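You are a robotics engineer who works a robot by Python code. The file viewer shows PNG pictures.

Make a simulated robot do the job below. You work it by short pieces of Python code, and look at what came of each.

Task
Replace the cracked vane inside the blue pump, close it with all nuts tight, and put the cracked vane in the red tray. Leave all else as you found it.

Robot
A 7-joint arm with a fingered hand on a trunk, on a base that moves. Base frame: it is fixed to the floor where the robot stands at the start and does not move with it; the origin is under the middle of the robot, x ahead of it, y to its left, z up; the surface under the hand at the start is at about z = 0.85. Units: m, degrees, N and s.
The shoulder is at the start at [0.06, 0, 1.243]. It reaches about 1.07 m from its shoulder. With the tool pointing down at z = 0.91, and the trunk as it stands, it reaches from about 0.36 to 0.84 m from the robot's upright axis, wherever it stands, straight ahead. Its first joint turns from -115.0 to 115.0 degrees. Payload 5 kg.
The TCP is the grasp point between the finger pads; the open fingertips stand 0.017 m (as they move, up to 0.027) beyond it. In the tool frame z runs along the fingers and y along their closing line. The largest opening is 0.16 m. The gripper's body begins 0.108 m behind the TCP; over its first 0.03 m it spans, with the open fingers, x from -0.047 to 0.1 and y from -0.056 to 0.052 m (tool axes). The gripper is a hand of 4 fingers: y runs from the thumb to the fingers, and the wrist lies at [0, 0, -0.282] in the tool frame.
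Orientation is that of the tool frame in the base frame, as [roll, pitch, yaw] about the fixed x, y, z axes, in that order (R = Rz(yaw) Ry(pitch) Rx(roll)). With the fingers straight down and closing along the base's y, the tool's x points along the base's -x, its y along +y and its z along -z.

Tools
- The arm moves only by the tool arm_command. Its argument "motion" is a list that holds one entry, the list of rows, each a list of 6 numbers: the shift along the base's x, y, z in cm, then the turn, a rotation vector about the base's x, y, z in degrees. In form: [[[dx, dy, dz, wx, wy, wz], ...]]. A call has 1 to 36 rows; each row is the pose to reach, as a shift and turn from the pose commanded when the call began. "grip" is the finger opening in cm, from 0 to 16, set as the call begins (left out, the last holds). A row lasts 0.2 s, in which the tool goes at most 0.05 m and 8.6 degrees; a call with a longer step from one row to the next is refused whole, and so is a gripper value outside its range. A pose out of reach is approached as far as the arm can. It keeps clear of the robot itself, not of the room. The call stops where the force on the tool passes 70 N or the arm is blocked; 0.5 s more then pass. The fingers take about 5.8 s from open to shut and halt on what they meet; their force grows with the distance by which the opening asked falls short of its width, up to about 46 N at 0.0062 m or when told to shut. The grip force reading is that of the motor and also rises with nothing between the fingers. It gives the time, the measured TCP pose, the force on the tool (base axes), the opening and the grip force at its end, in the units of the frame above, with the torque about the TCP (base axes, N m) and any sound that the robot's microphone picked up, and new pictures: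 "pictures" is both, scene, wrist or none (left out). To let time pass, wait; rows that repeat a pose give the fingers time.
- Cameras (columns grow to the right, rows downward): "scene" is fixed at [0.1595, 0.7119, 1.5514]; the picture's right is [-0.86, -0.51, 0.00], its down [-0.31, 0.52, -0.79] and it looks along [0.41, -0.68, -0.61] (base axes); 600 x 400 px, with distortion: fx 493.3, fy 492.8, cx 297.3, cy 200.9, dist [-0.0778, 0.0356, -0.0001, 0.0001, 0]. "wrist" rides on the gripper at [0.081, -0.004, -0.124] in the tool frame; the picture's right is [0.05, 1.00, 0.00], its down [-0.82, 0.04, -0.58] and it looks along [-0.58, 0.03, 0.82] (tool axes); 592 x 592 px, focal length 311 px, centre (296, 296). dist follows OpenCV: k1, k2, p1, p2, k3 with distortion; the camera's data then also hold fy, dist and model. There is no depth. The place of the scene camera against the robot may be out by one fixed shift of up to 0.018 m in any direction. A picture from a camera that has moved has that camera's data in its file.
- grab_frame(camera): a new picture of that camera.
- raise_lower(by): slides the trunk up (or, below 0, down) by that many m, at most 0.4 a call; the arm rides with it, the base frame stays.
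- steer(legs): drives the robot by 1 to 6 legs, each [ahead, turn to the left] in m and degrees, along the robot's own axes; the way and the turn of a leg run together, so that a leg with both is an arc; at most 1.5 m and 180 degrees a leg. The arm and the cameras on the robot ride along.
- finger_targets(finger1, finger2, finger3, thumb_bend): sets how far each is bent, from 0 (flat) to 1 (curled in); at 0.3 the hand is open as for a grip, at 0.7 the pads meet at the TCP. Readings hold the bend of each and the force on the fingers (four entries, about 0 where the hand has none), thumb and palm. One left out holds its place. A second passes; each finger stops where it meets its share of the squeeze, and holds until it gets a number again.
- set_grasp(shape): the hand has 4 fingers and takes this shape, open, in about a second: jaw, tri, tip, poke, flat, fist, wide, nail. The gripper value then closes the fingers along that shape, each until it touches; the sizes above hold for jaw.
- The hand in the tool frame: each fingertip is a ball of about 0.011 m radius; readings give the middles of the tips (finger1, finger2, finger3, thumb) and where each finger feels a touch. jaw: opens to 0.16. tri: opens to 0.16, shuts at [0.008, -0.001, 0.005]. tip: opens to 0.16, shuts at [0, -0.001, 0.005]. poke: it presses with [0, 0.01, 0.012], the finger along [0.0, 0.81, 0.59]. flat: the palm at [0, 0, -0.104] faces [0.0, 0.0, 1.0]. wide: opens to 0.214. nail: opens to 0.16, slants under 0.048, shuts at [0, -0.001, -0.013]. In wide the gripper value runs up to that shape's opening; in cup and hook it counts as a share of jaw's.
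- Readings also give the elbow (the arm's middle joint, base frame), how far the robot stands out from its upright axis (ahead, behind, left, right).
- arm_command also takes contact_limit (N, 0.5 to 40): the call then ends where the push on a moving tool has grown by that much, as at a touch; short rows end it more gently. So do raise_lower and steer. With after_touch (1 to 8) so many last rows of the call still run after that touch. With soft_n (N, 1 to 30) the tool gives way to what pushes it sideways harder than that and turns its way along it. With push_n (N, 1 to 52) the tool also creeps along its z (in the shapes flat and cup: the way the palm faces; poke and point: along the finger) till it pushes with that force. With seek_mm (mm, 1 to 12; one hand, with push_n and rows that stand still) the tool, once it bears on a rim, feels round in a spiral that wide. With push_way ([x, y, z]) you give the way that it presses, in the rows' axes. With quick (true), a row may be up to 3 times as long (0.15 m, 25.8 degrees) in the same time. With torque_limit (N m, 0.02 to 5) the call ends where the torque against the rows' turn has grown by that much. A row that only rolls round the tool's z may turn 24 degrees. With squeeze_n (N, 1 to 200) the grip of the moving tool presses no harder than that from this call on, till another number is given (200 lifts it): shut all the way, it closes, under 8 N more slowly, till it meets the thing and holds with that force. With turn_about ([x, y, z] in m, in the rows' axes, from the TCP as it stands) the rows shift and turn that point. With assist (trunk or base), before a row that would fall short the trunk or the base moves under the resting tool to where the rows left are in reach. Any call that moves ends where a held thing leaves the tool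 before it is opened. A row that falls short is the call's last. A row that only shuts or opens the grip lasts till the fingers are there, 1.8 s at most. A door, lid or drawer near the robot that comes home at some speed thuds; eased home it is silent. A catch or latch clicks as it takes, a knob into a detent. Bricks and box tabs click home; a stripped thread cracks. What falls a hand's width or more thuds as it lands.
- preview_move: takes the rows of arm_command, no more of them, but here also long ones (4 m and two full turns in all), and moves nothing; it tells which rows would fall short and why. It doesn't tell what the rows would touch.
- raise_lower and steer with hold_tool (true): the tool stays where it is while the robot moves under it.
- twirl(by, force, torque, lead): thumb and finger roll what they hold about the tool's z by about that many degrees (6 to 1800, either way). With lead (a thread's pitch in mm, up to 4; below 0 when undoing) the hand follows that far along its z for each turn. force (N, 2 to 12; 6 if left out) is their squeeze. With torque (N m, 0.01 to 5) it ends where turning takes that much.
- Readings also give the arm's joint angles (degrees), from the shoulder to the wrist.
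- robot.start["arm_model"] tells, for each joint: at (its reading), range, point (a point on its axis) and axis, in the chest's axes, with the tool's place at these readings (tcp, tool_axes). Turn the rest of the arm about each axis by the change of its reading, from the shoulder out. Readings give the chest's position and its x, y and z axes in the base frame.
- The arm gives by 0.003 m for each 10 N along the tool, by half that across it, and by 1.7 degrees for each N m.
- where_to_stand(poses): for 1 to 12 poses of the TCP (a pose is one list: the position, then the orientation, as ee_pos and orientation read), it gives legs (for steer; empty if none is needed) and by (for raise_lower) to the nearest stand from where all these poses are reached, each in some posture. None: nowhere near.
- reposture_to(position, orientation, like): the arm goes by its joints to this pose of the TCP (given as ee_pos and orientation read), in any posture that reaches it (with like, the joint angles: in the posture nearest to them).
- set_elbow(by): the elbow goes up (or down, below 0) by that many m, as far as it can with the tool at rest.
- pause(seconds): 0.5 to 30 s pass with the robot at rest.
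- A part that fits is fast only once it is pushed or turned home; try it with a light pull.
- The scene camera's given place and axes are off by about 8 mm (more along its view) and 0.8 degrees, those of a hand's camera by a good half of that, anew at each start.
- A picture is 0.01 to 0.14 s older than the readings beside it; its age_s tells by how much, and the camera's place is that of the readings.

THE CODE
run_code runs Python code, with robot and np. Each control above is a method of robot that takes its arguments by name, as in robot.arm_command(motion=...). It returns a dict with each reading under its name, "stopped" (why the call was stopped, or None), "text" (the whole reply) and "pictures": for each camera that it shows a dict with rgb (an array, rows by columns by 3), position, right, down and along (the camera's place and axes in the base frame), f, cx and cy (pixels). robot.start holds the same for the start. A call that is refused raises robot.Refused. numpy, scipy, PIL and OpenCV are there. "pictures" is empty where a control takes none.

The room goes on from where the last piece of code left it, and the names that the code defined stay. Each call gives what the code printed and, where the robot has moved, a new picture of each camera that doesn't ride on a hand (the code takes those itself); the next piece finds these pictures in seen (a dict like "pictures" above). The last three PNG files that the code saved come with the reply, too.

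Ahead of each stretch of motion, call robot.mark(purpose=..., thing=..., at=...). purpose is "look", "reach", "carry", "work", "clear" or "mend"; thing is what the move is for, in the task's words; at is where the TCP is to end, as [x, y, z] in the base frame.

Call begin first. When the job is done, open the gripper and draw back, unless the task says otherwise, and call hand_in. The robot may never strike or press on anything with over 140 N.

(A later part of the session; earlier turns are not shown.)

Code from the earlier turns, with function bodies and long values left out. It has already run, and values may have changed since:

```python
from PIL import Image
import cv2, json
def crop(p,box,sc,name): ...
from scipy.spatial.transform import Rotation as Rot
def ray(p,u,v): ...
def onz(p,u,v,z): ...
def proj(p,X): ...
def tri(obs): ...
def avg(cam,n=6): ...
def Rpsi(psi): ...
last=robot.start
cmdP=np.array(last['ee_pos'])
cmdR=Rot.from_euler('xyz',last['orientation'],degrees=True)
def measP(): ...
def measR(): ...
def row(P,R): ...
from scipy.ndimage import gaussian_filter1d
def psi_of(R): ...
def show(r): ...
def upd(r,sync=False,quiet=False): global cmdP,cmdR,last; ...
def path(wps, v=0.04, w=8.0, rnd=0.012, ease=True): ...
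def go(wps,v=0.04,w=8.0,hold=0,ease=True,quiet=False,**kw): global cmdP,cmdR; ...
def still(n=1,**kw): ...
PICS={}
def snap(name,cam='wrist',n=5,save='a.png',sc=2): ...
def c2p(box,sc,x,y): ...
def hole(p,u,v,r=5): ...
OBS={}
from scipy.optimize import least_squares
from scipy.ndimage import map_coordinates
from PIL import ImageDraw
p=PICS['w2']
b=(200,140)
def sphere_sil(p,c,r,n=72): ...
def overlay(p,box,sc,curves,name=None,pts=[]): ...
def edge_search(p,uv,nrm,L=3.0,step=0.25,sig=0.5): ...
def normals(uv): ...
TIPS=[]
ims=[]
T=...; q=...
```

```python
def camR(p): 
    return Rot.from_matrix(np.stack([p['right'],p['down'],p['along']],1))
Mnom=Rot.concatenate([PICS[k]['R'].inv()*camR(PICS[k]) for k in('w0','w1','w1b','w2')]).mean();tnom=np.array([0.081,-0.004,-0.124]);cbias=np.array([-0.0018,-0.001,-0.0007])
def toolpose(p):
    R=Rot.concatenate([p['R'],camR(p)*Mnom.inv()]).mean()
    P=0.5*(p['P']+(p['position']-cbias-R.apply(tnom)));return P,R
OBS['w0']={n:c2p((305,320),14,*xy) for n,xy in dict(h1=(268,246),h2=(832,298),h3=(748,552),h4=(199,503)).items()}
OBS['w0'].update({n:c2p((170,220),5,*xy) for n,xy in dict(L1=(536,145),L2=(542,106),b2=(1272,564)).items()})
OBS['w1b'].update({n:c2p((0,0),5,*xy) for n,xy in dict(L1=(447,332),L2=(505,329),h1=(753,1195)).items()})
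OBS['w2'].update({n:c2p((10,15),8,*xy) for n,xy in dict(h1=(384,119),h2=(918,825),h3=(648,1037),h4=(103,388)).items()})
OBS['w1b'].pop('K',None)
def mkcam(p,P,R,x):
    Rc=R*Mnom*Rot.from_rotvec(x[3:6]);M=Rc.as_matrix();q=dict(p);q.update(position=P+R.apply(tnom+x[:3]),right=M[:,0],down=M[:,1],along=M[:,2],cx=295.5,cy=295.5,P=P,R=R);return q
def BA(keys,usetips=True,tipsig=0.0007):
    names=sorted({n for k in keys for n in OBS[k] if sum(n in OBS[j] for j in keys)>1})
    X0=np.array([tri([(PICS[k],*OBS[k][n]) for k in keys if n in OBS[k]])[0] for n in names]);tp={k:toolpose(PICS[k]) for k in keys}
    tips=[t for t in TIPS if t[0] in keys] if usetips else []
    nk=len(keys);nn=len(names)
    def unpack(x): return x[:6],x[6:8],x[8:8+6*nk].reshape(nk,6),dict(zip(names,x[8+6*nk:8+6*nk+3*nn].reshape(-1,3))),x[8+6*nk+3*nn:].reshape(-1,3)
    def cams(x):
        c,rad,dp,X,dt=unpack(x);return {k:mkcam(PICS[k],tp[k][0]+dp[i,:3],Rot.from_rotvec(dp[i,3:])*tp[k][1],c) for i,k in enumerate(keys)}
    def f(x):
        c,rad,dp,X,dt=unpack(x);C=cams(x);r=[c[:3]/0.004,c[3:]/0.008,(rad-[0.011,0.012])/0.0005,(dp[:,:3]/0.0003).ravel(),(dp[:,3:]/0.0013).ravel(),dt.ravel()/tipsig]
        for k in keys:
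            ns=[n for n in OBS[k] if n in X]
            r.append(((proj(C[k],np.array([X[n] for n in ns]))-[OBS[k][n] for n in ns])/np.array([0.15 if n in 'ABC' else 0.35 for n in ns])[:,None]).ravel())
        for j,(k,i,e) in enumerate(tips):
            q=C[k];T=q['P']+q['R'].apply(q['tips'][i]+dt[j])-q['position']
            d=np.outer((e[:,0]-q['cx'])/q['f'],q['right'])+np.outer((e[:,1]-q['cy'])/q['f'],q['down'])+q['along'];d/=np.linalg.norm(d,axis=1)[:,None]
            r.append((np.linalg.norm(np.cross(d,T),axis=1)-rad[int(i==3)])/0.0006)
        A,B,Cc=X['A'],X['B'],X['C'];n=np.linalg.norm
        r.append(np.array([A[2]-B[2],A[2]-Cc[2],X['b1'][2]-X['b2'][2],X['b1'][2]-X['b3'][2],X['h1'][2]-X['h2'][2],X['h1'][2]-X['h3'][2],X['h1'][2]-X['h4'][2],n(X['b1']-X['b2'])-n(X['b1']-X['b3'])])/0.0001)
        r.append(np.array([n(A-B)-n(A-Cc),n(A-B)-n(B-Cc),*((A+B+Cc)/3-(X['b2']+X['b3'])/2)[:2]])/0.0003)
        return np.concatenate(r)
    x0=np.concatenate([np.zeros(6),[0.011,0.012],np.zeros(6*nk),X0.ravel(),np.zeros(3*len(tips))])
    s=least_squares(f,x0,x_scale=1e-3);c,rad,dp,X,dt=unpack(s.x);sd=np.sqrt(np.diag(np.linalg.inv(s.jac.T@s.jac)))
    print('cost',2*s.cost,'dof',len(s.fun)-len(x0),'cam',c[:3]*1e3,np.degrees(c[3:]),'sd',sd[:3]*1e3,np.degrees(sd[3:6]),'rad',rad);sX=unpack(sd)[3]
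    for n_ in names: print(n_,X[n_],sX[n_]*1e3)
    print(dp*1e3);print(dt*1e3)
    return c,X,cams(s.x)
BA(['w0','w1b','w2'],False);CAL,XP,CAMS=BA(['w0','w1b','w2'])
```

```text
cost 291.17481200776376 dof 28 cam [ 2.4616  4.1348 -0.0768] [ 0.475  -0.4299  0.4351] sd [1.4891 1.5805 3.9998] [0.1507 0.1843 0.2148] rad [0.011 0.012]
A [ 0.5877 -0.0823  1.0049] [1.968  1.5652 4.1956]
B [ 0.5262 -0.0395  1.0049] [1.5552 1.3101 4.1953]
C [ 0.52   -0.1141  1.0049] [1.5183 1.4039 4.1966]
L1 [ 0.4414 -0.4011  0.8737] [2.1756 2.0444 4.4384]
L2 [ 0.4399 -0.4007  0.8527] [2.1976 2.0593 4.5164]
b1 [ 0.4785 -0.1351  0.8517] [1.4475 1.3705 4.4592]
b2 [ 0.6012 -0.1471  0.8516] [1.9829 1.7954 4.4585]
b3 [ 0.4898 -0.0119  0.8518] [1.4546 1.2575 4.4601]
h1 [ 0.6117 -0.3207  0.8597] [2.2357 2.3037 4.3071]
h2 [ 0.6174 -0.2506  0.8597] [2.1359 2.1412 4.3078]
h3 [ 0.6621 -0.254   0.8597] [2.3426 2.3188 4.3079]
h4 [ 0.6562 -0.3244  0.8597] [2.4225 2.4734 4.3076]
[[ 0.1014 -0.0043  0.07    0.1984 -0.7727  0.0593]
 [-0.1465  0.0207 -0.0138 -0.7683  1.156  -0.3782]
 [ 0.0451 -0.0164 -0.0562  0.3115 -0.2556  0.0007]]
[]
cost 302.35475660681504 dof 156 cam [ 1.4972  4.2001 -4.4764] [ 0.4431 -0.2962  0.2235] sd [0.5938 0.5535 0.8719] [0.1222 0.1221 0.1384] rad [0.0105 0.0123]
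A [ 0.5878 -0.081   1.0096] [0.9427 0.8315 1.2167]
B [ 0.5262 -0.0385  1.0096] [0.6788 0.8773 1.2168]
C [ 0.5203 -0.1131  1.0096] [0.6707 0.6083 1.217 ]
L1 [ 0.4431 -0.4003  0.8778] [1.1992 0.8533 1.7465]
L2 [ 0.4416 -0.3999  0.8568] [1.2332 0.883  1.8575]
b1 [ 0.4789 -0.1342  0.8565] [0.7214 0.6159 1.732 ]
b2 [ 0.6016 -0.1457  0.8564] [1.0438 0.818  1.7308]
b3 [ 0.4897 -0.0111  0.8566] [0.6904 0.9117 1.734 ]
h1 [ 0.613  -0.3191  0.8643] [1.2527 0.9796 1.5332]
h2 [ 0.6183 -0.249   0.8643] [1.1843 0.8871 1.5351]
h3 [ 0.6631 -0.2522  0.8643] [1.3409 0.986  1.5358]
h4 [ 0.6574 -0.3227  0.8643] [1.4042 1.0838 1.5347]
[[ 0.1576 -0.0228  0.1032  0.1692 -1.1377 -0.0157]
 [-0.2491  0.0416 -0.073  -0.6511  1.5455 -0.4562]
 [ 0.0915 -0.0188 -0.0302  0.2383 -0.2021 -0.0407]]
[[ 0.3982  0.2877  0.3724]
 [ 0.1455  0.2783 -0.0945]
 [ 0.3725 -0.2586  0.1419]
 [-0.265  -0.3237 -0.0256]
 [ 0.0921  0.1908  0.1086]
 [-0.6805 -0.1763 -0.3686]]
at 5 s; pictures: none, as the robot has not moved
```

```python
def BA(keys,usetips=True,tipsig=0.0006,verbose=True):
    names=sorted({n for k in keys for n in OBS[k] if sum(n in OBS[j] for j in keys)>1})
    X0=np.array([tri([(PICS[k],*OBS[k][n]) for k in keys if n in OBS[k]])[0] for n in names]);tp={k:toolpose(PICS[k]) for k in keys}
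    tips=[t for t in TIPS if t[0] in keys] if usetips else []
    nk=len(keys);nn=len(names)
    def unpack(x): return x[:6],x[6:8],x[8:8+6*nk].reshape(nk,6),dict(zip(names,x[8+6*nk:8+6*nk+3*nn].reshape(-1,3))),x[8+6*nk+3*nn:].reshape(-1,3)
    def cams(x):
        c,rad,dp,X,dt=unpack(x);return {k:mkcam(PICS[k],tp[k][0]+dp[i,:3],Rot.from_rotvec(dp[i,3:])*tp[k][1],c) for i,k in enumerate(keys)}
    def f(x):
        c,rad,dp,X,dt=unpack(x);C=cams(x);r=[c[:3]/0.003,c[3:]/0.006,(rad-[0.011,0.012])/0.0005,(dp[:,:3]/0.0003).ravel(),(dp[:,3:]/0.0013).ravel(),dt.ravel()/tipsig]
        for k in keys:
            ns=[n for n in OBS[k] if n in X]
            r.append(((proj(C[k],np.array([X[n] for n in ns]))-[OBS[k][n] for n in ns])/np.array([0.15 if n in 'ABC' else 0.35 for n in ns])[:,None]).ravel())
        for j,(k,i,e) in enumerate(tips):
            q=C[k];T=q['P']+q['R'].apply(q['tips'][i]+dt[j])-q['position']
            d=np.outer((e[:,0]-q['cx'])/q['f'],q['right'])+np.outer((e[:,1]-q['cy'])/q['f'],q['down'])+q['along'];d/=np.linalg.norm(d,axis=1)[:,None]
            r.append((np.linalg.norm(np.cross(d,T),axis=1)-rad[int(i==3)])/0.0006)
        A,B,Cc=X['A'],X['B'],X['C'];n=np.linalg.norm
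        r.append(np.array([A[2]-B[2],A[2]-Cc[2],X['b1'][2]-X['b2'][2],X['b1'][2]-X['b3'][2],X['h1'][2]-X['h2'][2],X['h1'][2]-X['h3'][2],X['h1'][2]-X['h4'][2],(X['b2']-X['b1'])@(X['b3']-X['b1'])/0.12])/0.0001)
        r.append(np.array([n(A-B)-n(A-Cc),n(A-B)-n(B-Cc),*((A+B+Cc)/3-(X['b2']+X['b3'])/2)[:2]])/0.0003)
        return np.concatenate(r)
    x0=np.concatenate([np.zeros(6),[0.011,0.012],np.zeros(6*nk),X0.ravel(),np.zeros(3*len(tips))])
    s=least_squares(f,x0,x_scale=1e-3);c,rad,dp,X,dt=unpack(s.x);sd=np.sqrt(np.diag(np.linalg.inv(s.jac.T@s.jac)))
    print('cost',2*s.cost,'dof',len(s.fun)-len(x0),'cam',c[:3]*1e3,np.degrees(c[3:]),'sd',sd[:3]*1e3,np.degrees(sd[3:6]),'rad',rad);sX=unpack(sd)[3]
    for n_ in names: print(n_,X[n_],sX[n_]*1e3)
    if verbose: print(dp*1e3);print(dt*1e3)
    return c,X,cams(s.x)
BA(['w0','w1b','w2'],False);CAL,XP,CAMS=BA(['w0','w1b','w2'])
def cal(p):
    if isinstance(p,str): p=PICS[p]
    return mkcam(p,*toolpose(p),CAL)
def circ(c,r,n=72,R=None):
    t=np.linspace(0,2*np.pi,n,endpoint=False);X=np.stack([r*np.cos(t),r*np.sin(t),0*t],1)
    return np.array(c)+(X if R is None else R.apply(X))
O=(XP['A']+XP['B']+XP['C'])/3;print(O,[(np.linalg.norm(XP[n]-O),np.degrees(np.arctan2(*(XP[n]-O)[1::-1]))) for n in 'ABC'])
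Z=np.array([0,0,1.])
cs=[np.vstack([circ(XP[n],0.012,40) for n in 'ABC']),np.vstack([circ(XP[n]-Z*0.014,0.012,40) for n in 'ABC']),circ(O-Z*0.014,0.052,120),circ(O-Z*0.02,0.052,120),circ(O+Z*0.004,0.013)]
overlay(CAMS['w2'],(210,180,380,350),7,cs,'a.png');overlay(CAMS['w1b'],(275,235,415,375),8,cs,'b.png');
```

```text
cost 16.060064283628265 dof 28 cam [ 2.7832  2.0599 -0.0421] [ 0.2032 -0.2857  0.2111] sd [1.3365 1.4637 2.9999] [0.1401 0.1649 0.1908] rad [0.011 0.012]
A [ 0.5902 -0.0817  1.0042] [1.8546 1.4074 3.2413]
B [ 0.528  -0.0389  1.0042] [1.4697 1.2065 3.2411]
C [ 0.522  -0.1142  1.0042] [1.4354 1.2625 3.2423]
L1 [ 0.4447 -0.4026  0.8713] [1.9899 1.9051 3.5496]
L2 [ 0.4434 -0.4022  0.85  ] [2.0139 1.9216 3.643 ]
b1 [ 0.4823 -0.1378  0.8524] [1.3919 1.2488 3.5711]
b2 [ 0.601  -0.1472  0.8524] [1.8756 1.5987 3.5704]
b3 [ 0.4925 -0.0092  0.8524] [1.3739 1.1923 3.5721]
h1 [ 0.615  -0.3207  0.8592] [2.1011 2.0841 3.3985]
h2 [ 0.6204 -0.2505  0.8592] [2.0235 1.9213 3.3993]
h3 [ 0.6654 -0.2536  0.8592] [2.2276 2.0747 3.3995]
h4 [ 0.6597 -0.3243  0.8592] [2.2883 2.2314 3.3992]
[[ 0.0993 -0.0522  0.0638 -0.4042 -0.5667  0.5605]
 [-0.1765  0.1149 -0.1316  0.4097  0.9609 -0.5602]
 [ 0.0772 -0.0627  0.0678 -0.2175 -0.4328 -0.3085]]
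[]
cost 29.070561524276822 dof 156 cam [ 1.8111  3.8087 -4.0852] [ 0.2694 -0.2074  0.0668] sd [0.545  0.5162 0.7851] [0.1167 0.115  0.1276] rad [0.0107 0.0123]
A [ 0.5883 -0.0803  1.0093] [0.9144 0.7884 1.1533]
B [ 0.5264 -0.0379  1.0094] [0.6557 0.8487 1.1536]
C [ 0.5207 -0.1128  1.0093] [0.6418 0.5782 1.1534]
L1 [ 0.4446 -0.4003  0.8767] [1.1195 0.8334 1.6795]
L2 [ 0.4433 -0.3999  0.8555] [1.1538 0.8635 1.7934]
b1 [ 0.4812 -0.1364  0.858 ] [0.698  0.597  1.6841]
b2 [ 0.5993 -0.1454  0.858 ] [1.0207 0.7406 1.6833]
b3 [ 0.491  -0.0085  0.858 ] [0.6653 0.9185 1.6858]
h1 [ 0.614  -0.3182  0.8645] [1.1964 0.9199 1.4726]
h2 [ 0.6191 -0.2482  0.8645] [1.1411 0.8259 1.4747]
h3 [ 0.6639 -0.2513  0.8645] [1.2984 0.9147 1.4753]
h4 [ 0.6585 -0.3217  0.8645] [1.3501 1.0146 1.4742]
[[ 0.1192 -0.0276  0.0982 -0.1723 -0.8255  0.6844]
 [-0.2748 -0.0132 -0.2352 -0.0626  1.352  -0.7422]
 [ 0.1556  0.0408  0.137  -0.0041 -0.3928 -0.3292]]
[[ 0.2023  0.3068  0.2781]
 [ 0.2932  0.122   0.0491]
 [ 0.2605 -0.2913  0.0685]
 [-0.1762 -0.3599  0.0329]
 [ 0.0307  0.1221  0.0542]
 [-0.6146 -0.212  -0.3216]]
[ 0.5451 -0.077   1.0093] [(np.float64(0.0433279361637257), np.float64(-4.3571473346054335)), (np.float64(0.043329408486910935), np.float64(115.62925838713915)), (np.float64(0.043337575508474786), np.float64(-124.36225962117338))]
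at 5 s; pictures: a.png, b.png
```

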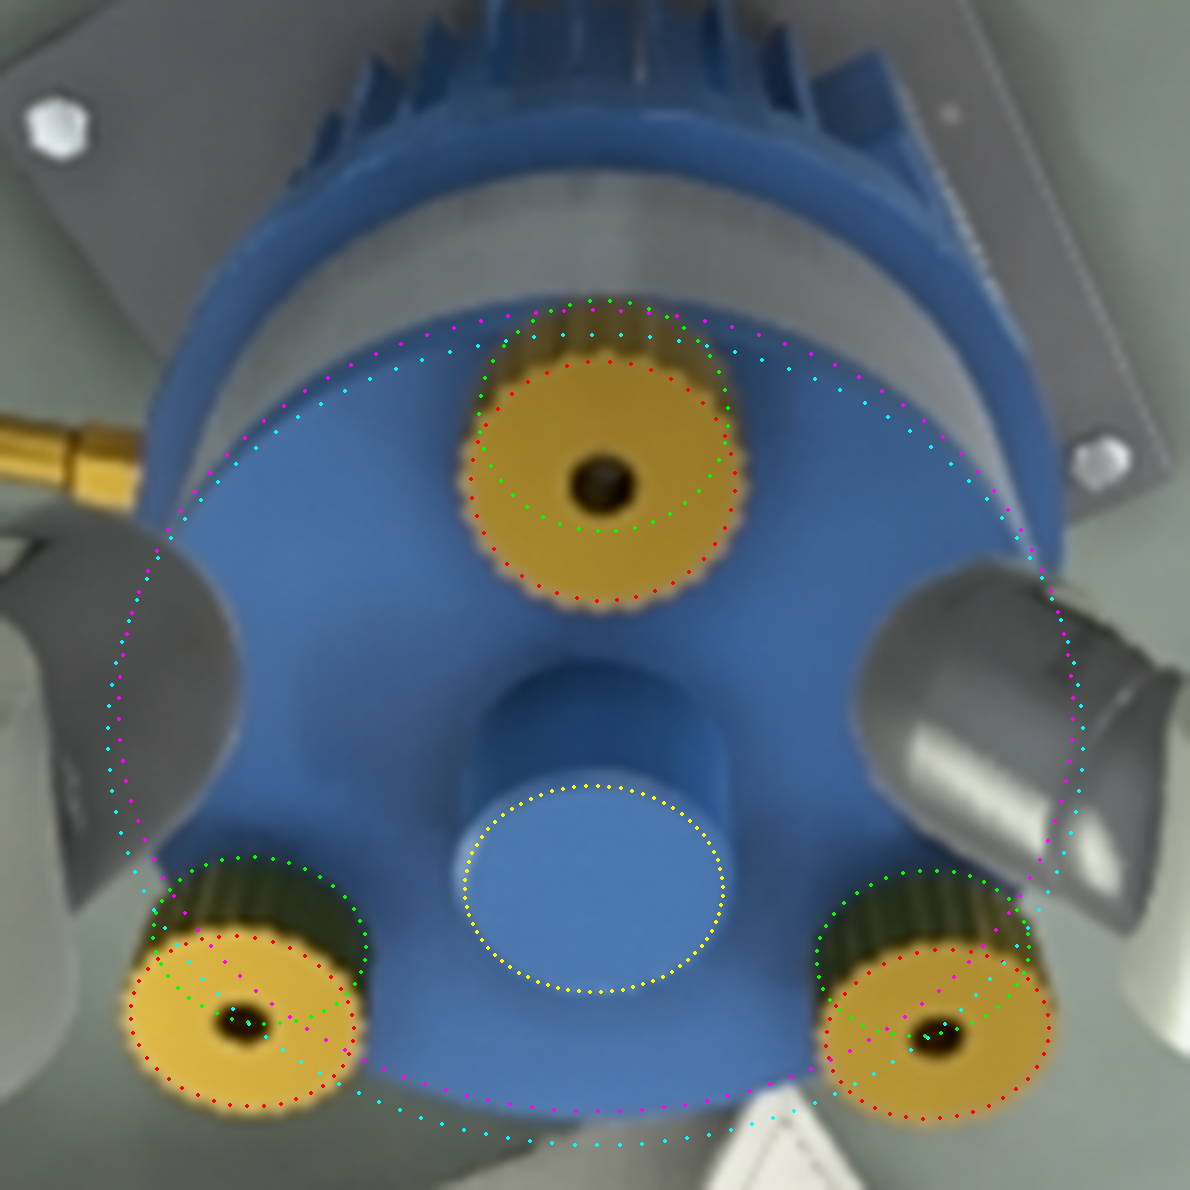

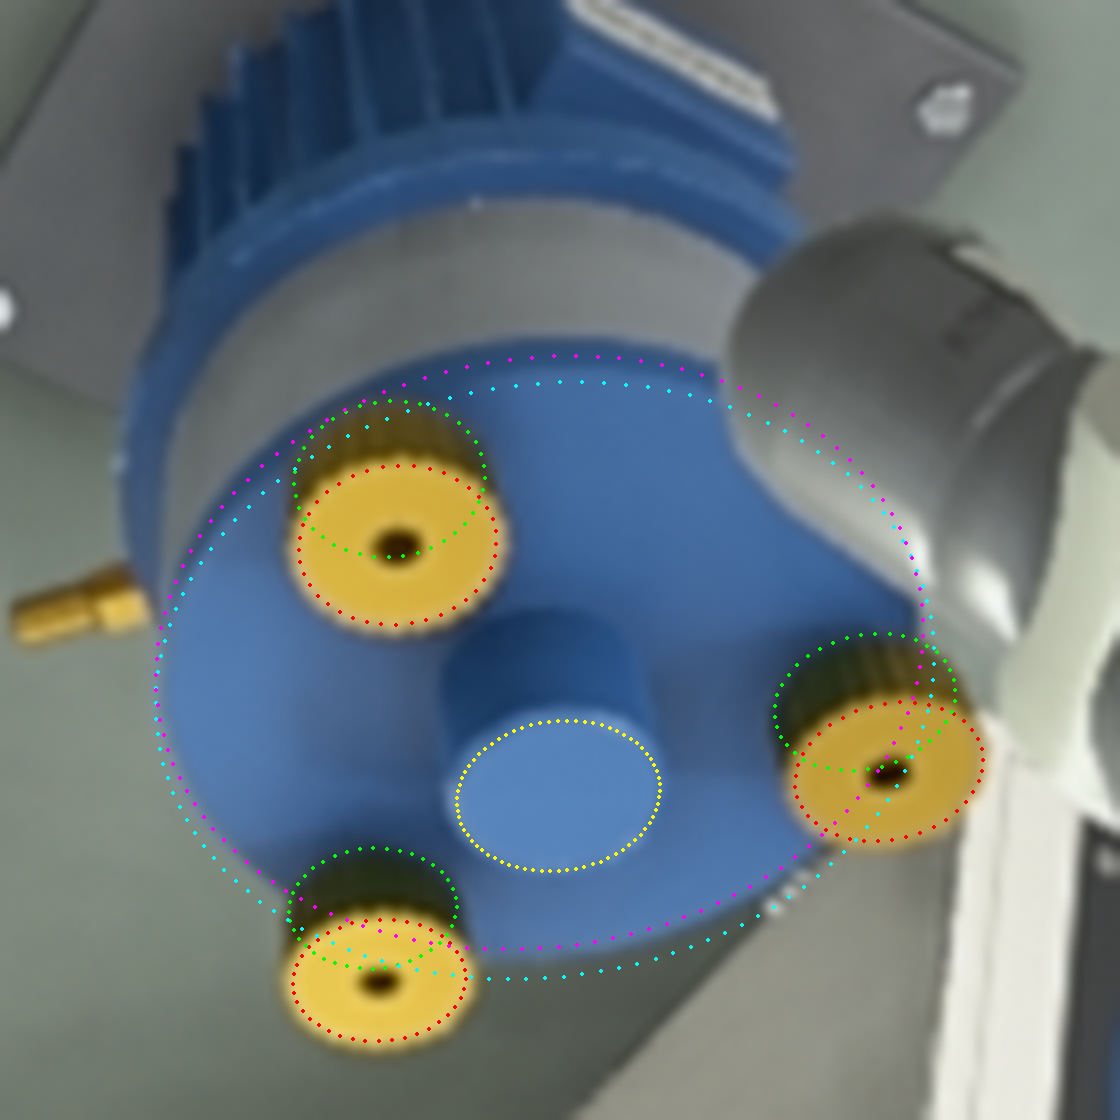

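```python
def resync():
    global cmdP,cmdR
    p=snap('_',n=1,save=None);P,R=toolpose(p);print('resync',(P-cmdP)*1e3,(R*cmdR.inv()).as_rotvec(degrees=True));cmdP=P
cmdP=CAMS['w2']['P'].copy()
NZ=1.0098
robot.mark(purpose='reach',thing='near right nut of the blue pump',at=[*XP['C'][:2],NZ])
go([((*XP['C'][:2],1.035),55.6),((*XP['C'][:2],NZ),55.6,0.012)],grip=3.6)
p=snap('w3',save=None);q=cal(p);print(q['P']-cmdP,last['fingertips'])
overlay(q,(190,190,400,400),5,[np.vstack([circ(XP[n],0.013,40) for n in 'ABC']),np.array([XP[n] for n in('A','B','C','b1','b2','b3')])],'a.png');crop(snap('s3','scene',save=None),(300,90,420,210),8,'b.png')
```

```text
t 6.5 stop None P [0.5212, -0.1164, 1.0209] o [-179.8, 0.3, -124.6] F [0.5, -0.5, 33.7] T [0.12, 0.21, 0.02] w 0.0353 ff 0.0
    {'touch': [None, [0.0007, 0.0079, 0.0085], None, None], "joints allow a turn about the tool's z of": [360.0, -40.0]}
[ 0.0011 -0.0029  0.0106] [[0.0303, 0.1249, -0.0144], [-0.0002, 0.0131, -0.0026], [-0.0305, 0.1239, -0.0154], [-0.0002, -0.0296, 0.0049]]
at 6 s; pictures: scene, a.png, b.png
```

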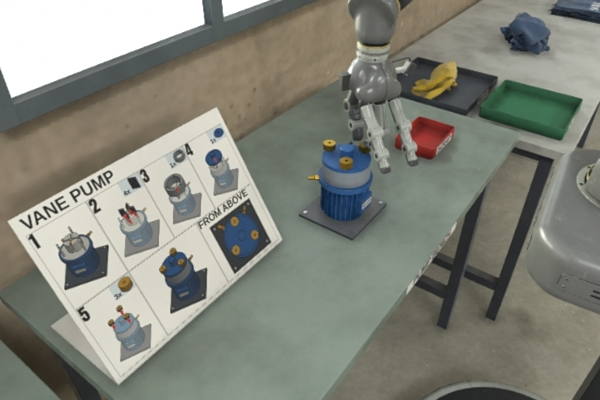

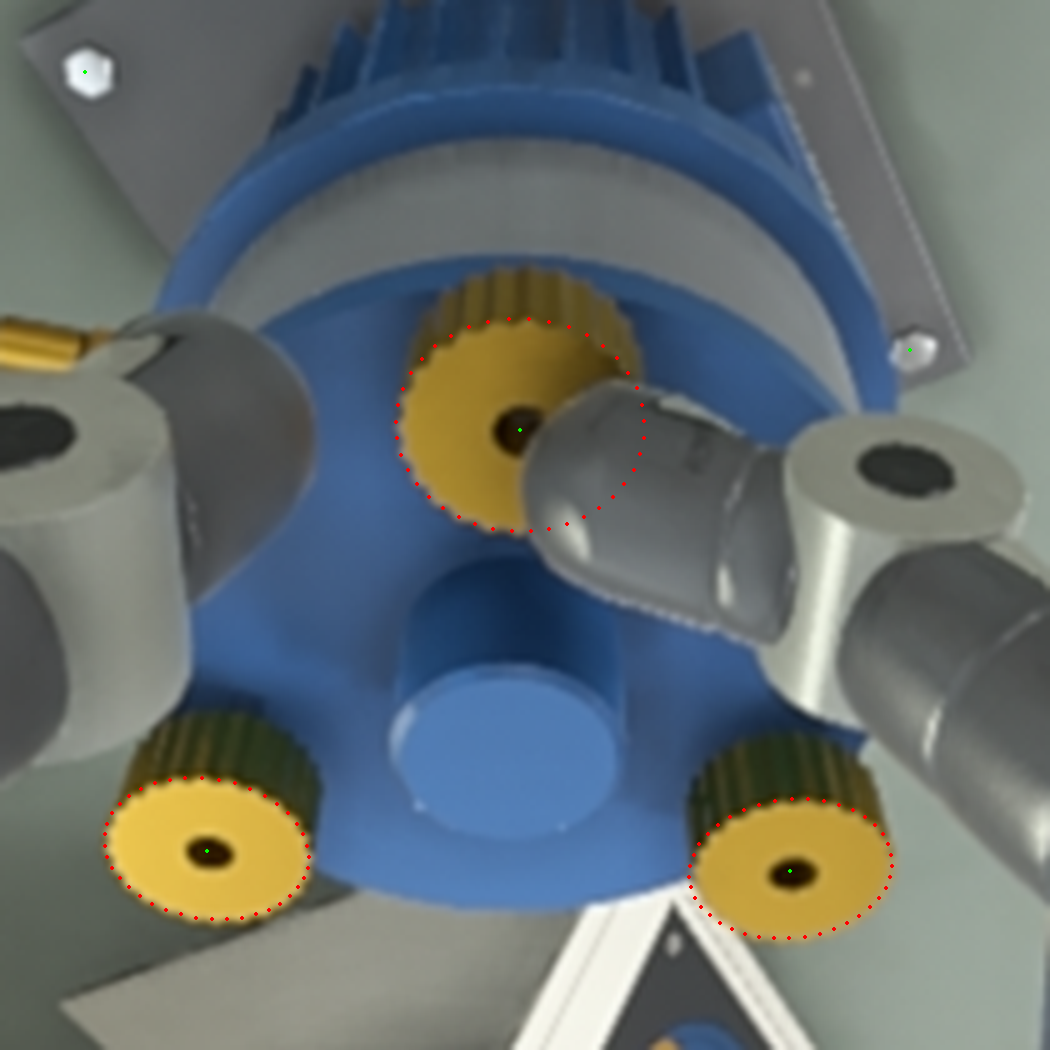

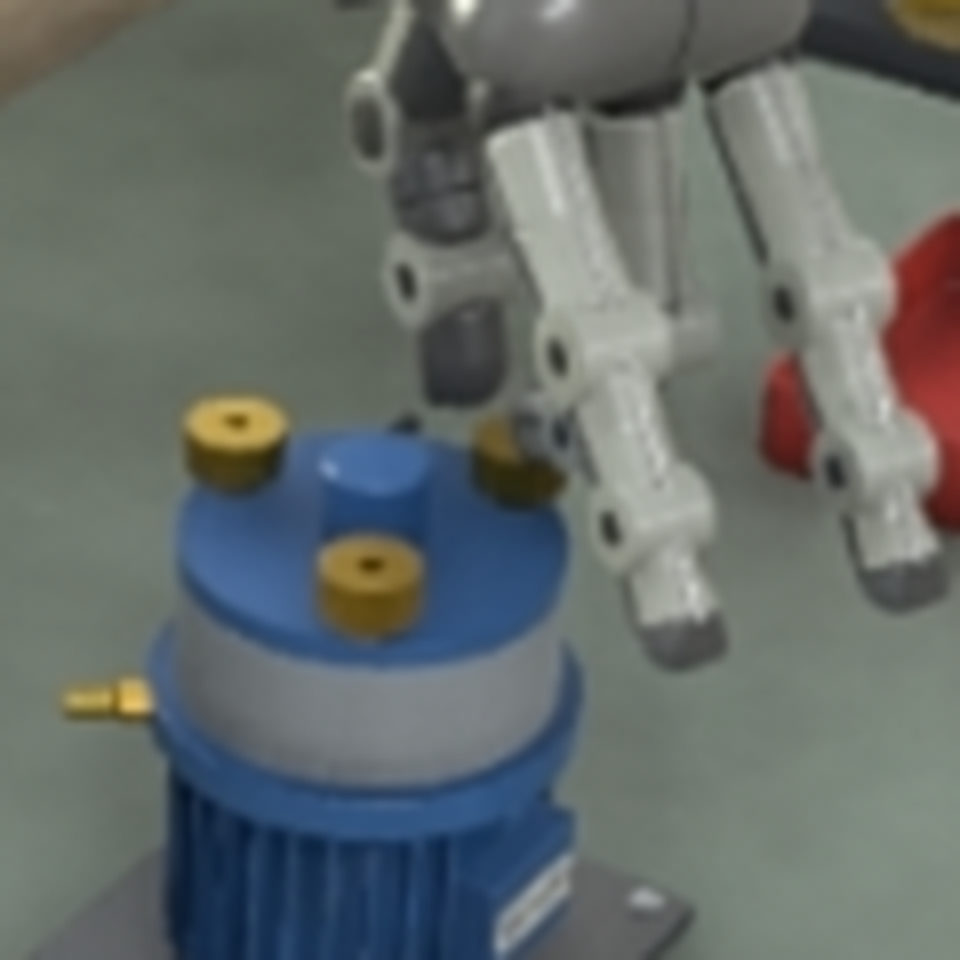

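```python
robot.mark(purpose='mend',thing='near right nut of the blue pump',at=[*XP['C'][:2],1.031])
go([((*XP['C'][:2],1.031),55.6,0.012)],grip=4.2)
p=snap('w4',save=None);q=cal(p);print(q['P']-cmdP,last['fingertips'],last['bend'],last['joint angles'],last['chest position'],last['robot x, y, heading'])
overlay(q,(190,190,400,400),5,[np.vstack([circ(XP[n],0.013,40) for n in 'ABC']),np.array([XP[n] for n in('A','B','C','b1','b2','b3')])],'a.png');
```

```text
t 7.6 stop None P [0.5196, -0.1141, 1.0295] o [-179.9, 0.1, -124.7] F [0.2, -0.4, -1.0] T [0.0, 0.02, -0.04] w 0.0451 ff 0.0
    {"joints allow a turn about the tool's z of": [360.0, -30.0]}
[-0.001  -0.0009 -0.0011] [[0.0293, 0.1243, -0.0149], [0.0002, 0.0347, 0.0073], [-0.0296, 0.1255, -0.0151], [-0.0002, -0.034, 0.0042]] [0.02, 0.58, 0.02, 0.59] [56.1, 32.6, 50.7, 116.6, -49.2, 54.7, -144.7] [-0.0006, -0.0002, 1.2433] [-0.0006, 0.0012, -0.0]
at 8 s; pictures: scene, a.png
```

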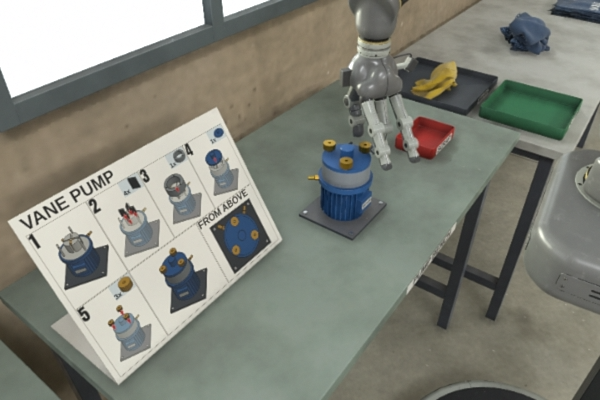

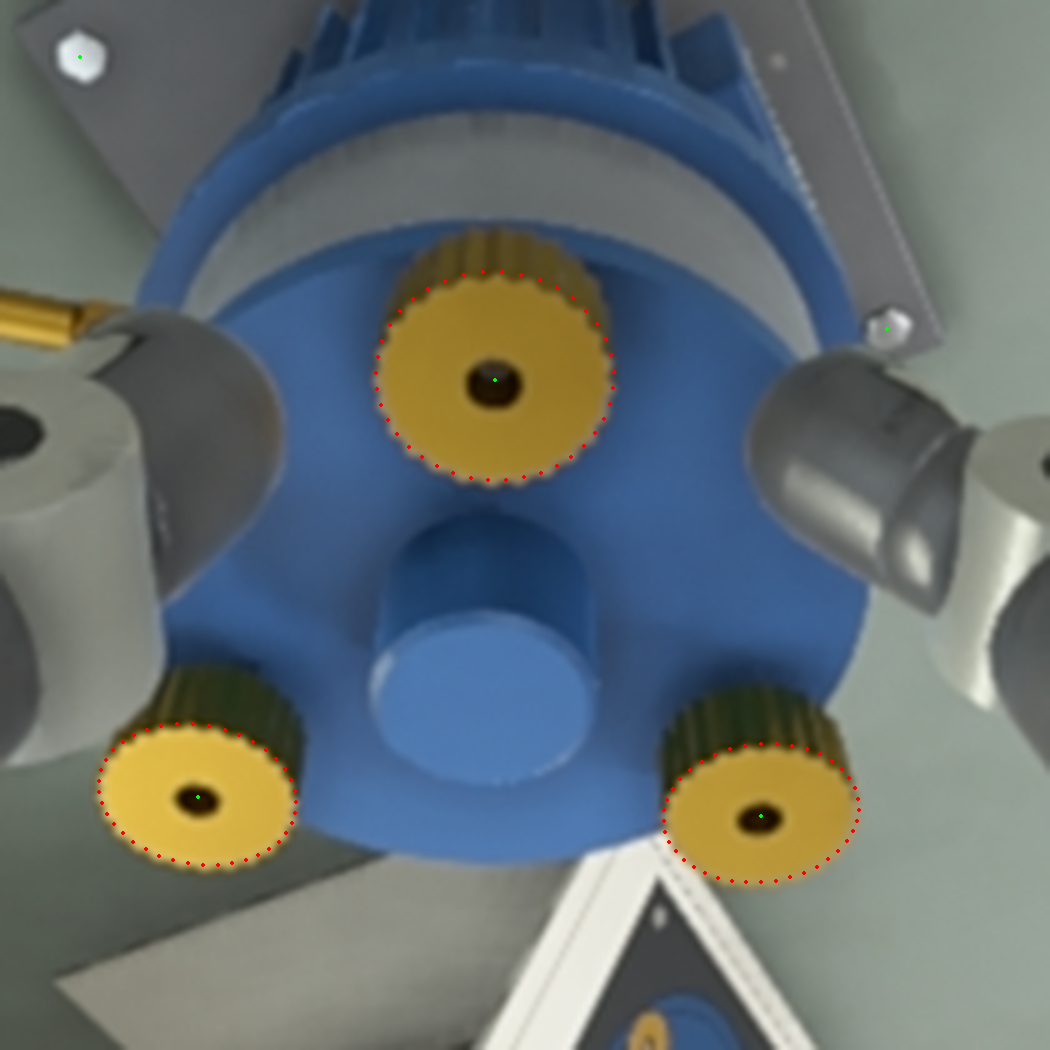

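```python
cmdP=cmdP+np.array([-0.0007,-0.0009,-0.0005])
robot.mark(purpose='reach',thing='near right nut of the blue pump',at=[*XP['C'][:2],NZ])
go([((*XP['C'][:2],NZ),55.6,0.005)],contact_limit=4)
def look(name,box=(190,190,400,400),sc=5,cs=None,save='a.png'):
    p=snap(name,save=None);q=cal(p);print('cal P',q['P'],'off',(q['P']-cmdP)*1e3,(q['R']*cmdR.inv()).as_rotvec(degrees=True),'tips',last['fingertips'][1],last['fingertips'][3])
    if cs is None: cs=[np.vstack([circ(XP[n],0.013,40) for n in 'ABC']),np.array([XP[n] for n in('A','B','C','b1','b2','b3')])]
    overlay(q,box,sc,cs,save);return q
look('w5');
```

```text
t 9.3 stop None P [0.5199, -0.1144, 1.0119] o [180.0, 0.1, -124.7] F [0.3, 0.1, 2.4] T [0.05, 0.06, -0.02] w 0.0425 ff 0.0
    {'touch': [None, [-0.004, 0.0305, 0.0182], None, None], "joints allow a turn about the tool's z of": [360.0, -40.0]}
cal P [ 0.52   -0.1143  1.0119] off [-0.6389 -1.553   2.0736] [ 0.1075 -0.0235 -0.2857] tips [0.0002, 0.0311, 0.0054] [-0.0002, -0.034, 0.0042]
at 9 s; pictures: scene, a.png
```

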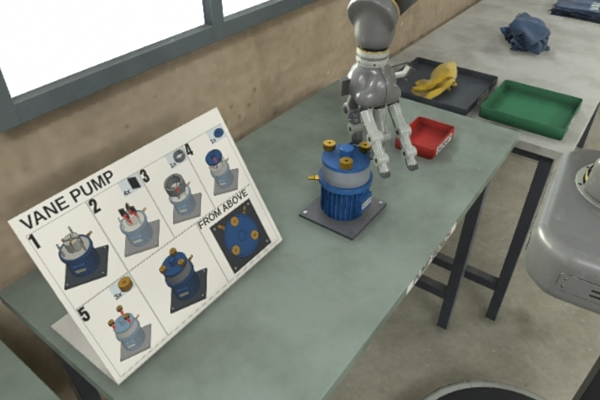

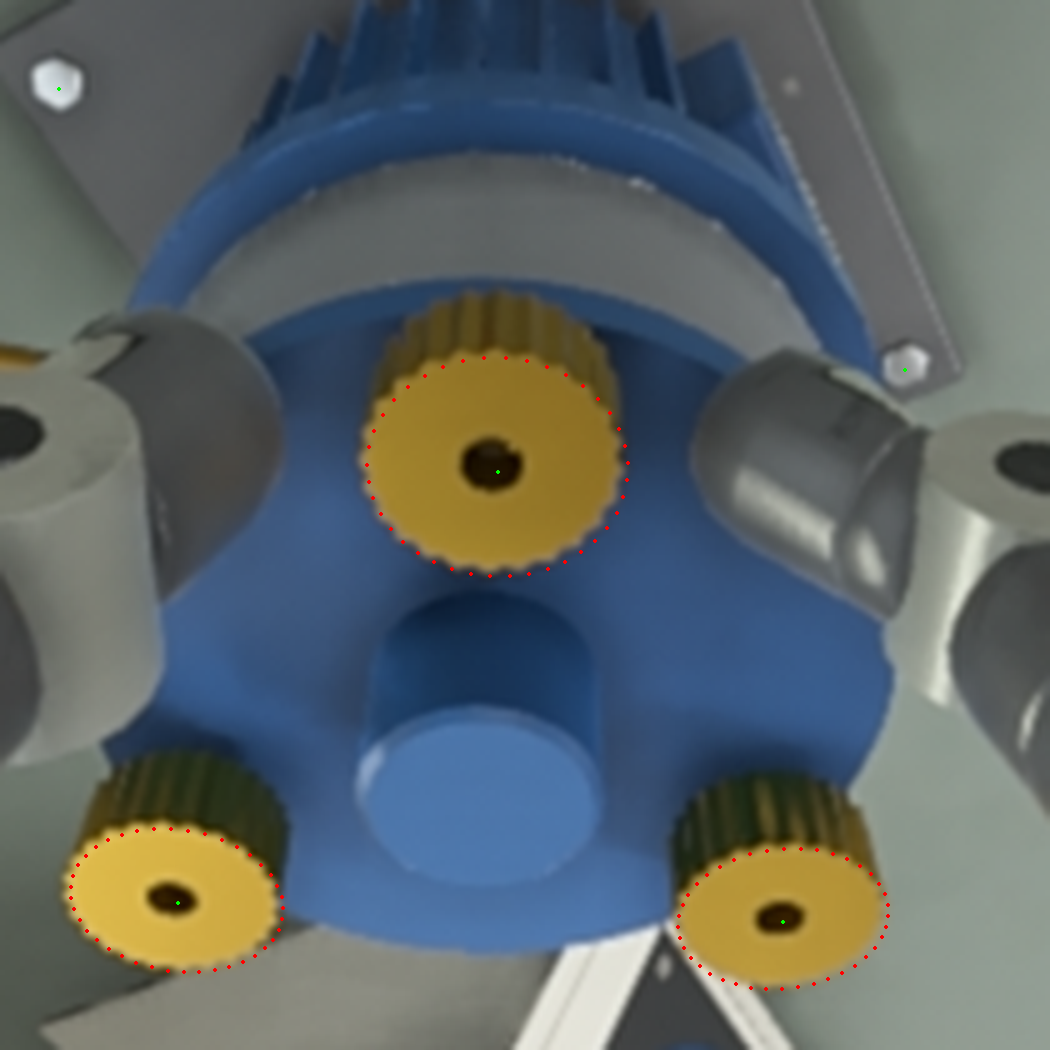

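```python
def fit_circle(q,c,r,L=3.0,mask=None,n=72,iters=3,freez=False,ret=False,minst=4):
    c=np.array(c,float)
    for it in range(iters):
        uv=proj(q,circ(c,r,n));nr=normals(uv);m=np.ones(n,bool) if mask is None else mask(uv,uv.mean(0))
        e,st=edge_search(q,uv[m],nr[m],L if it==0 else 2.0);e=e[st>minst]
        d=np.outer((e[:,0]-q['cx'])/q['f'],q['right'])+np.outer((e[:,1]-q['cy'])/q['f'],q['down'])+q['along']
        def f(x):
            z=x[2] if freez else c[2];rr=r if freez else x[2]
            X=q['position']+d*((z-q['position'][2])/d[:,2])[:,None];return (np.linalg.norm(X[:,:2]-x[:2],axis=1)-rr)*1e3
        s=least_squares(f,[c[0],c[1],c[2] if freez else r],loss='cauchy',f_scale=0.25,x_scale=1e-3);c[:2]=s.x[:2]
        if freez:c[2]=s.x[2]
        else:r=s.x[2]
    return (c,r,e) if ret else (c,r)
def blob(p,u,v,r=7):
    g=p['rgb'].mean(2);yy,xx=np.mgrid[0:g.shape[0],0:g.shape[1]]
    for it in range(4):
        m=(xx-u)**2+(yy-v)**2<r*r;lo=np.percentile(g[m],15);hi=np.percentile(g[m],80);w=np.clip((g[m]-lo-0.2*(hi-lo))/(0.4*(hi-lo)),0,1);u=(w*xx[m]).sum()/w.sum();v=(w*yy[m]).sum()/w.sum()
    return u,v
for k,ns in dict(w1b='AC',w2='ABC',w3='AB',w4='ABC',w5='ABC').items():
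    q=cal(k);OBS.setdefault(k,{})
    for n in ns:
        c,r=fit_circle(q,XP[n],0.013);uv=proj(q,c)[0];print(k,n,r,uv,OBS[k].get(n));OBS[k][n]=tuple(uv)
    if k in('w3','w4','w5'):
        for n in('b2','b3'): OBS[k][n]=blob(q,*proj(q,XP[n])[0])
def BA(keys,usetips=True,tipsig=0.0006,verbose=False,nutz=1.0122,extra=None):
    names=sorted({n for k in keys for n in OBS[k] if sum(n in OBS[j] for j in keys)>1})
    X0=np.array([tri([(PICS[k],*OBS[k][n]) for k in keys if n in OBS[k]])[0] for n in names]);tp={k:toolpose(PICS[k]) for k in keys}
    tips=[t for t in TIPS if t[0] in keys] if usetips else []
    nk=len(keys);nn=len(names)
    def unpack(x): return x[:6],x[6:8],x[8:8+6*nk].reshape(nk,6),dict(zip(names,x[8+6*nk:8+6*nk+3*nn].reshape(-1,3))),x[8+6*nk+3*nn:].reshape(-1,3)
    def cams(x):
        c,rad,dp,X,dt=unpack(x);return {k:mkcam(PICS[k],tp[k][0]+dp[i,:3],Rot.from_rotvec(dp[i,3:])*tp[k][1],c) for i,k in enumerate(keys)}
    def f(x):
        c,rad,dp,X,dt=unpack(x);C=cams(x);r=[c[:3]/0.003,c[3:]/0.006,(rad-[0.011,0.012])/0.0005,(dp[:,:3]/0.0003).ravel(),(dp[:,3:]/0.0013).ravel(),dt.ravel()/tipsig]
        for k in keys:
            ns=[n for n in OBS[k] if n in X]
            r.append(((proj(C[k],np.array([X[n] for n in ns]))-[OBS[k][n] for n in ns])/np.array([0.15 if n in 'ABC' else 0.35 for n in ns])[:,None]).ravel())
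        for j,(k,i,e) in enumerate(tips):
            q=C[k];T=q['P']+q['R'].apply(q['tips'][i]+dt[j])-q['position']
            d=np.outer((e[:,0]-q['cx'])/q['f'],q['right'])+np.outer((e[:,1]-q['cy'])/q['f'],q['down'])+q['along'];d/=np.linalg.norm(d,axis=1)[:,None]
            r.append((np.linalg.norm(np.cross(d,T),axis=1)-rad[int(i==3)])/0.0006)
        A,B,Cc=X['A'],X['B'],X['C'];n=np.linalg.norm
        r.append(np.array([A[2]-B[2],A[2]-Cc[2],X['b1'][2]-X['b2'][2],X['b1'][2]-X['b3'][2],X['h1'][2]-X['h2'][2],X['h1'][2]-X['h3'][2],X['h1'][2]-X['h4'][2],(X['b2']-X['b1'])@(X['b3']-X['b1'])/0.12])/0.0001)
        r.append(np.array([n(A-B)-n(A-Cc),n(A-B)-n(B-Cc),*((A+B+Cc)/3-(X['b2']+X['b3'])/2)[:2],(A[2]-nutz)*0.5])/0.0003)
        if extra: r.append(extra(X))
        return np.concatenate(r)
    x0=np.concatenate([np.zeros(6),[0.011,0.012],np.zeros(6*nk),X0.ravel(),np.zeros(3*len(tips))])
    s=least_squares(f,x0,x_scale=1e-3);c,rad,dp,X,dt=unpack(s.x);sd=np.sqrt(np.diag(np.linalg.inv(s.jac.T@s.jac)))
    print('cost',2*s.cost,'dof',len(s.fun)-len(x0),'cam',c[:3]*1e3,np.degrees(c[3:]),'sd',sd[:3]*1e3,np.degrees(sd[3:6]),'rad',rad);sX=unpack(sd)[3]
    for n_ in names: print(n_,X[n_],sX[n_]*1e3)
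    if verbose: print(dp*1e3);print(dt*1e3)
    return c,X,cams(s.x)
KEYS=['w0','w1b','w2','w3','w4','w5']
BA(KEYS,False);CAL,XP,CAMS=BA(KEYS,verbose=True)
q=CAMS['w5'];print('nut in tool',q['R'].inv().apply(XP['C']-q['P']),q['P'])
```

```text
w1b A 0.013228562888986151 [322.0047 357.2316] (np.float64(322.01490947816825), np.float64(357.35463258785944))
w1b C 0.013097631996699513 [324.2745 302.9814] (np.float64(324.2400716845878), np.float64(302.89290322580644))
w2 A 0.012970656580748814 [244.3646 325.7606] (np.float64(244.2173913043478), np.float64(325.7423163418291))
w2 B 0.012746732322820175 [343.178  327.4332] (np.float64(343.53038803179055), np.float64(327.70944366526413))
w2 C 0.012847136758451358 [295.6718 249.0417] (np.float64(295.67241901301844), np.float64(248.92234332425068))
w3 A 0.012986840653572276 [231.4433 360.1519] None
w3 B 0.012805238675569987 [348.0393 364.1496] None
w4 A 0.012993356890249386 [229.0878 349.6619] None
w4 B 0.01279186275068865 [341.4207 353.2548] None
w4 C 0.012874827328597698 [288.3203 266.6167] None
w5 A 0.012946213378052683 [223.8111 369.2837] None
w5 B 0.012896120105274212 [345.1736 373.0859] None
w5 C 0.012873480909245973 [287.8436 282.705 ] None
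cost 47.271921275171685 dof 57 cam [ 2.0109  3.919  -6.3643] [ 0.2989 -0.3183  0.1399] sd [1.1897 1.1699 0.881 ] [0.1235 0.1546 0.183 ] rad [0.011 0.012]
A [ 0.5882 -0.0811  1.0119] [1.3292 1.2705 0.5889]
B [ 0.5265 -0.0389  1.0119] [1.0714 1.0788 0.5962]
C [ 0.5206 -0.1134  1.0119] [1.0812 1.1126 0.5969]
L1 [ 0.444  -0.4006  0.8793] [1.8637 1.4574 1.7021]
L2 [ 0.4427 -0.4003  0.8582] [1.883  1.4707 1.8293]
b1 [ 0.481  -0.1371  0.8611] [1.106  1.057  1.0033]
b2 [ 0.5989 -0.1463  0.8611] [1.3537 1.3988 1.0042]
b3 [ 0.491  -0.009   0.8611] [1.0193 1.0646 1.0044]
h1 [ 0.6134 -0.319   0.8671] [1.8139 1.6962 1.2465]
h2 [ 0.6187 -0.249   0.8671] [1.6965 1.6054 1.2487]
h3 [ 0.6634 -0.2522  0.8671] [1.858  1.7579 1.2493]
h4 [ 0.6578 -0.3225  0.8671] [1.9559 1.8431 1.2486]
cost 59.45237791366501 dof 185 cam [ 2.2303  4.3246 -5.2968] [ 0.301  -0.3402  0.1298] sd [0.4708 0.4766 0.5856] [0.1005 0.0972 0.1162] rad [0.0105 0.0121]
A [ 0.5874 -0.0815  1.0114] [0.584  0.5136 0.5042]
B [ 0.5259 -0.0394  1.0114] [0.433  0.5257 0.5097]
C [ 0.5201 -0.1136  1.0114] [0.4231 0.3877 0.512 ]
L1 [ 0.4436 -0.4003  0.8789] [1.0006 0.7701 1.4645]
L2 [ 0.4423 -0.4     0.8577] [1.0307 0.7956 1.5769]
b1 [ 0.4805 -0.1373  0.8609] [0.5346 0.4491 0.9797]
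b2 [ 0.5982 -0.1465  0.8609] [0.6822 0.5426 0.9806]
b3 [ 0.4905 -0.0095  0.8609] [0.4683 0.6143 0.981 ]
h1 [ 0.6128 -0.3188  0.8667] [1.0051 0.7925 1.1527]
h2 [ 0.618  -0.249   0.8667] [0.9512 0.6978 1.1552]
h3 [ 0.6627 -0.2521  0.8667] [1.0891 0.7751 1.1559]
h4 [ 0.6571 -0.3224  0.8667] [1.1369 0.8784 1.1549]
[[ 0.1385  0.0625  0.168   0.6147 -1.285   0.9697]
 [-0.0597 -0.1342 -0.2482  0.2639  1.0899 -1.243 ]
 [ 0.0652 -0.1701  0.3416  0.4816  0.3494 -0.4201]
 [ 0.1907 -0.3173 -0.0306 -0.8647 -0.0054 -0.3426]
 [-0.2766 -0.3199 -0.2009 -0.172  -0.6465 -0.249 ]
 [-0.0581  0.879   0.1658 -0.7127 -0.4103  0.6829]]
[[ 0.2821 -0.016   0.1319]
 [ 0.3436  0.5347 -0.1763]
 [ 0.1989 -0.3369  0.0133]
 [-0.3169 -0.1868 -0.1171]
 [-0.0471  0.215   0.0163]
 [-0.7509 -0.1312 -0.4342]]
nut in tool [ 0.     -0.0001  0.0006] [ 0.52   -0.1135  1.012 ]
at 9 s; pictures: none, as the robot has not moved
```

```python
O=(XP['A']+XP['B']+XP['C'])/3;NZ=1.0132
cmdP=np.array([0.5201,-0.1137,1.0112])
robot.mark(purpose='work',thing='near right nut of the blue pump',at=[*XP['C'][:2],NZ+0.008])
go([((*XP['C'][:2],NZ),55.6)],grip=3.0,ease=False)
r=upd(robot.twirl(by=-360,lead=-1.5,force=8,torque=0.8));print(r['text'])
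look('w6');
```

```text
t 10.0 stop None P [0.5194, -0.1126, 1.0125] o [-179.9, 0.1, -124.7] F [-2.7, 0.7, 0.0] T [0.04, 0.02, -0.01] w 0.031 ff 1.1
    {'touch': [None, [0.0004, 0.0117, 0.0041], None, None], "joints allow a turn about the tool's z of": [360.0, -40.0]}
t 76.8 stop None P [0.5192, -0.1138, 1.0145] o [179.2, -0.9, -95.8] F [-0.7, -1.7, 0.8] T [0.04, 0.0, -0.02] w 0.0328 ff 0.2
    {'mean force': [0.19, -0.29, -0.22], 'fingers rolled': -360.0, 'strokes': 7}
t: 76.8
ee_pos: [0.5192, -0.1138, 1.0145]
orientation: [179.2, -0.9, -95.8]
wrist_force: [-0.7, -1.7, 0.8]
mean force: [0.19, -0.29, -0.22]
wrist_torque: [0.04, 0.0, -0.02]
gripper_width: 0.0328
finger_force: 0.2
shape: tip
bend: [0.03, 0.62, 0.03, 0.62]
finger forces: [0.1, 0.1, 0.1, 0.1, 0.1, 0.1]
fingertips: [[0.0302, 0.1238, -0.0133], [0.0004, 0.0269, 0.0052], [-0.0308, 0.1235, -0.0125], [0.0009, -0.0304, 0.0036]]
joint angles: [58.5, 37.7, 55.2, 116.3, -58.1, 57.7, -168.1]
elbow: [0.2211, -0.2036, 1.5365]
trunk travel left (down, up): [-0.852, 0.138]
robot x, y, heading: [-0.0005, 0.0012, -0.0]
stands out: [0.603, 0.302, 0.345, 0.345]
chest position: [0.0009, 0.0006, 1.2422]
chest axes: [[1.0, 0.0, -0.0001], [0.0, 1.0, 0.0], [0.0001, 0.0, 1.0]]
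fingers rolled: -360.0
strokes: 7
cal P [ 0.5197 -0.1137  1.0143] off [-0.3964 -0.1063  1.0923] [-0.5437  0.9907 28.6077] tips [0.0004, 0.0269, 0.0052] [0.0009, -0.0304, 0.0036]
at 77 s; pictures: scene, a.png
```

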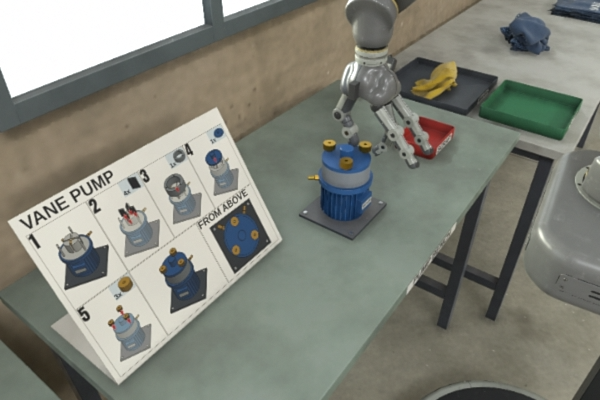

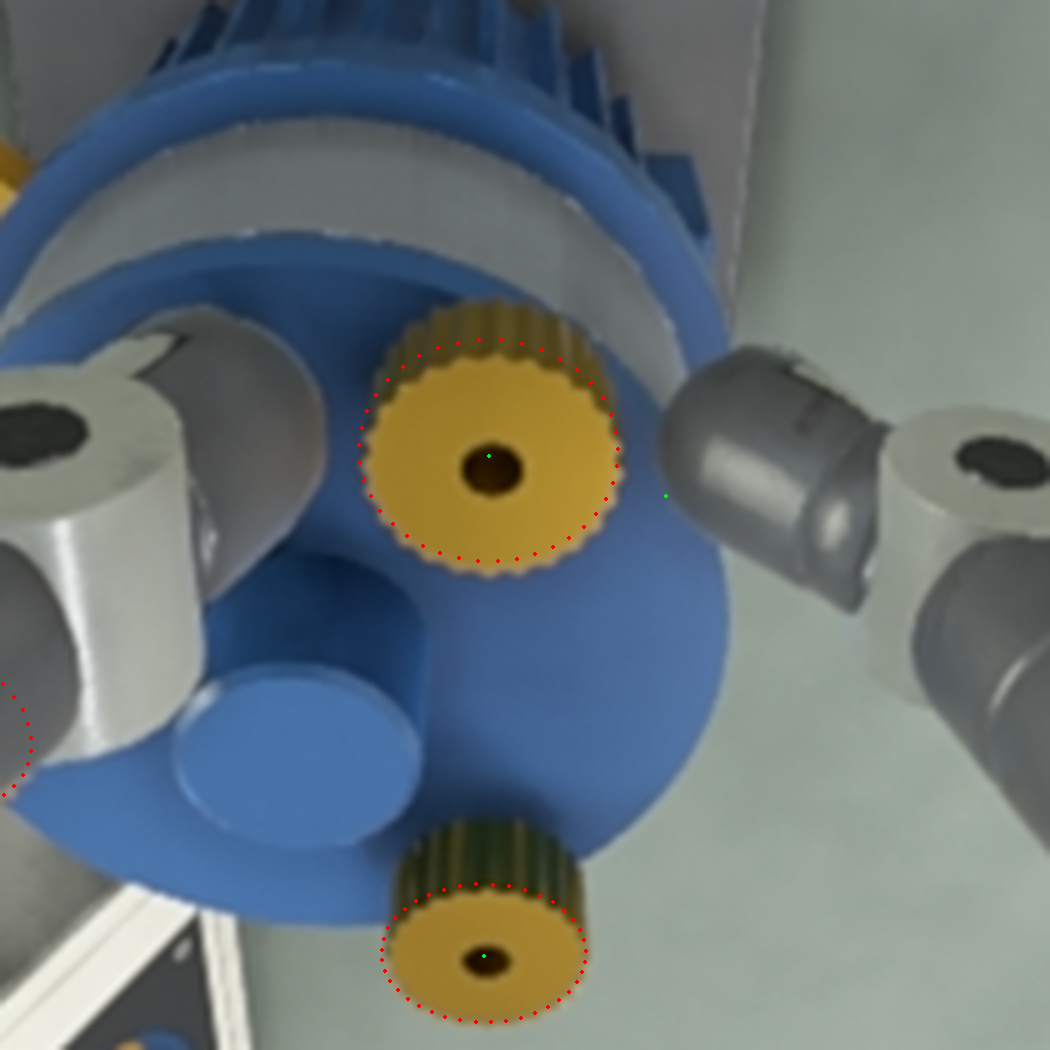

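```python
def polar(p,R=None): pass
for k in('w4','w5','w6'):
    q=cal(k);cB,_=fit_circle(q,XP['B'],0.013);cK,rK=fit_circle(q,O+Z*0.002,0.0135);cC,rC=fit_circle(q,XP['C'],0.013,L=4)
    d=(cC-XP['C'])-(cB-XP['B']);v=XP['C']-q['position'];h=v[:2]/-v[2]
    print(k,'B',(cB-XP['B'])*1e3,'K',(cK-O)*1e3,rK,'C',(cC-XP['C'])*1e3,rC,'rise',d[:2]@h/(h@h)*1e3)
r=robot.preview_move(motion=[[[0]*6]]);print(r)
```

```text
w4 B [0.347  0.4695 0.    ] K [0.7283 1.096  2.    ] 0.014161794228698187 C [0.3671 0.4503 0.    ] 0.012793031524209101 rise -0.007154108601375024
w5 B [ 0.0467 -0.9796  0.    ] K [ 0.6149 -0.278   2.    ] 0.014146199375771539 C [-0.0166 -1.0195  0.    ] 0.012779964561906084 rise -0.10600286964088475
w6 B [-0.2459  0.7695  0.    ] K [0.0907 2.1308 2.    ] 0.014152252369169479 C [-0.1652  1.7304  0.    ] 0.012863174888763672 rise 1.5786686322164463
{'stopped': None, 'text': 'every row is in reach\nfingertips at the last pose, as now bent (base frame): [[0.393, -0.132, 1.031], [0.492, -0.112, 1.009], [0.399, -0.072, 1.029], [0.548, -0.118, 1.01]]', 'every row is in reach': '', 'fingertips at the last pose, as now bent (base frame)': [[0.393, -0.132, 1.031], [0.492, -0.112, 1.009], [0.399, -0.072, 1.029], [0.548, -0.118, 1.01]], 'pictures': {}}
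at 77 s; pictures: scene
```

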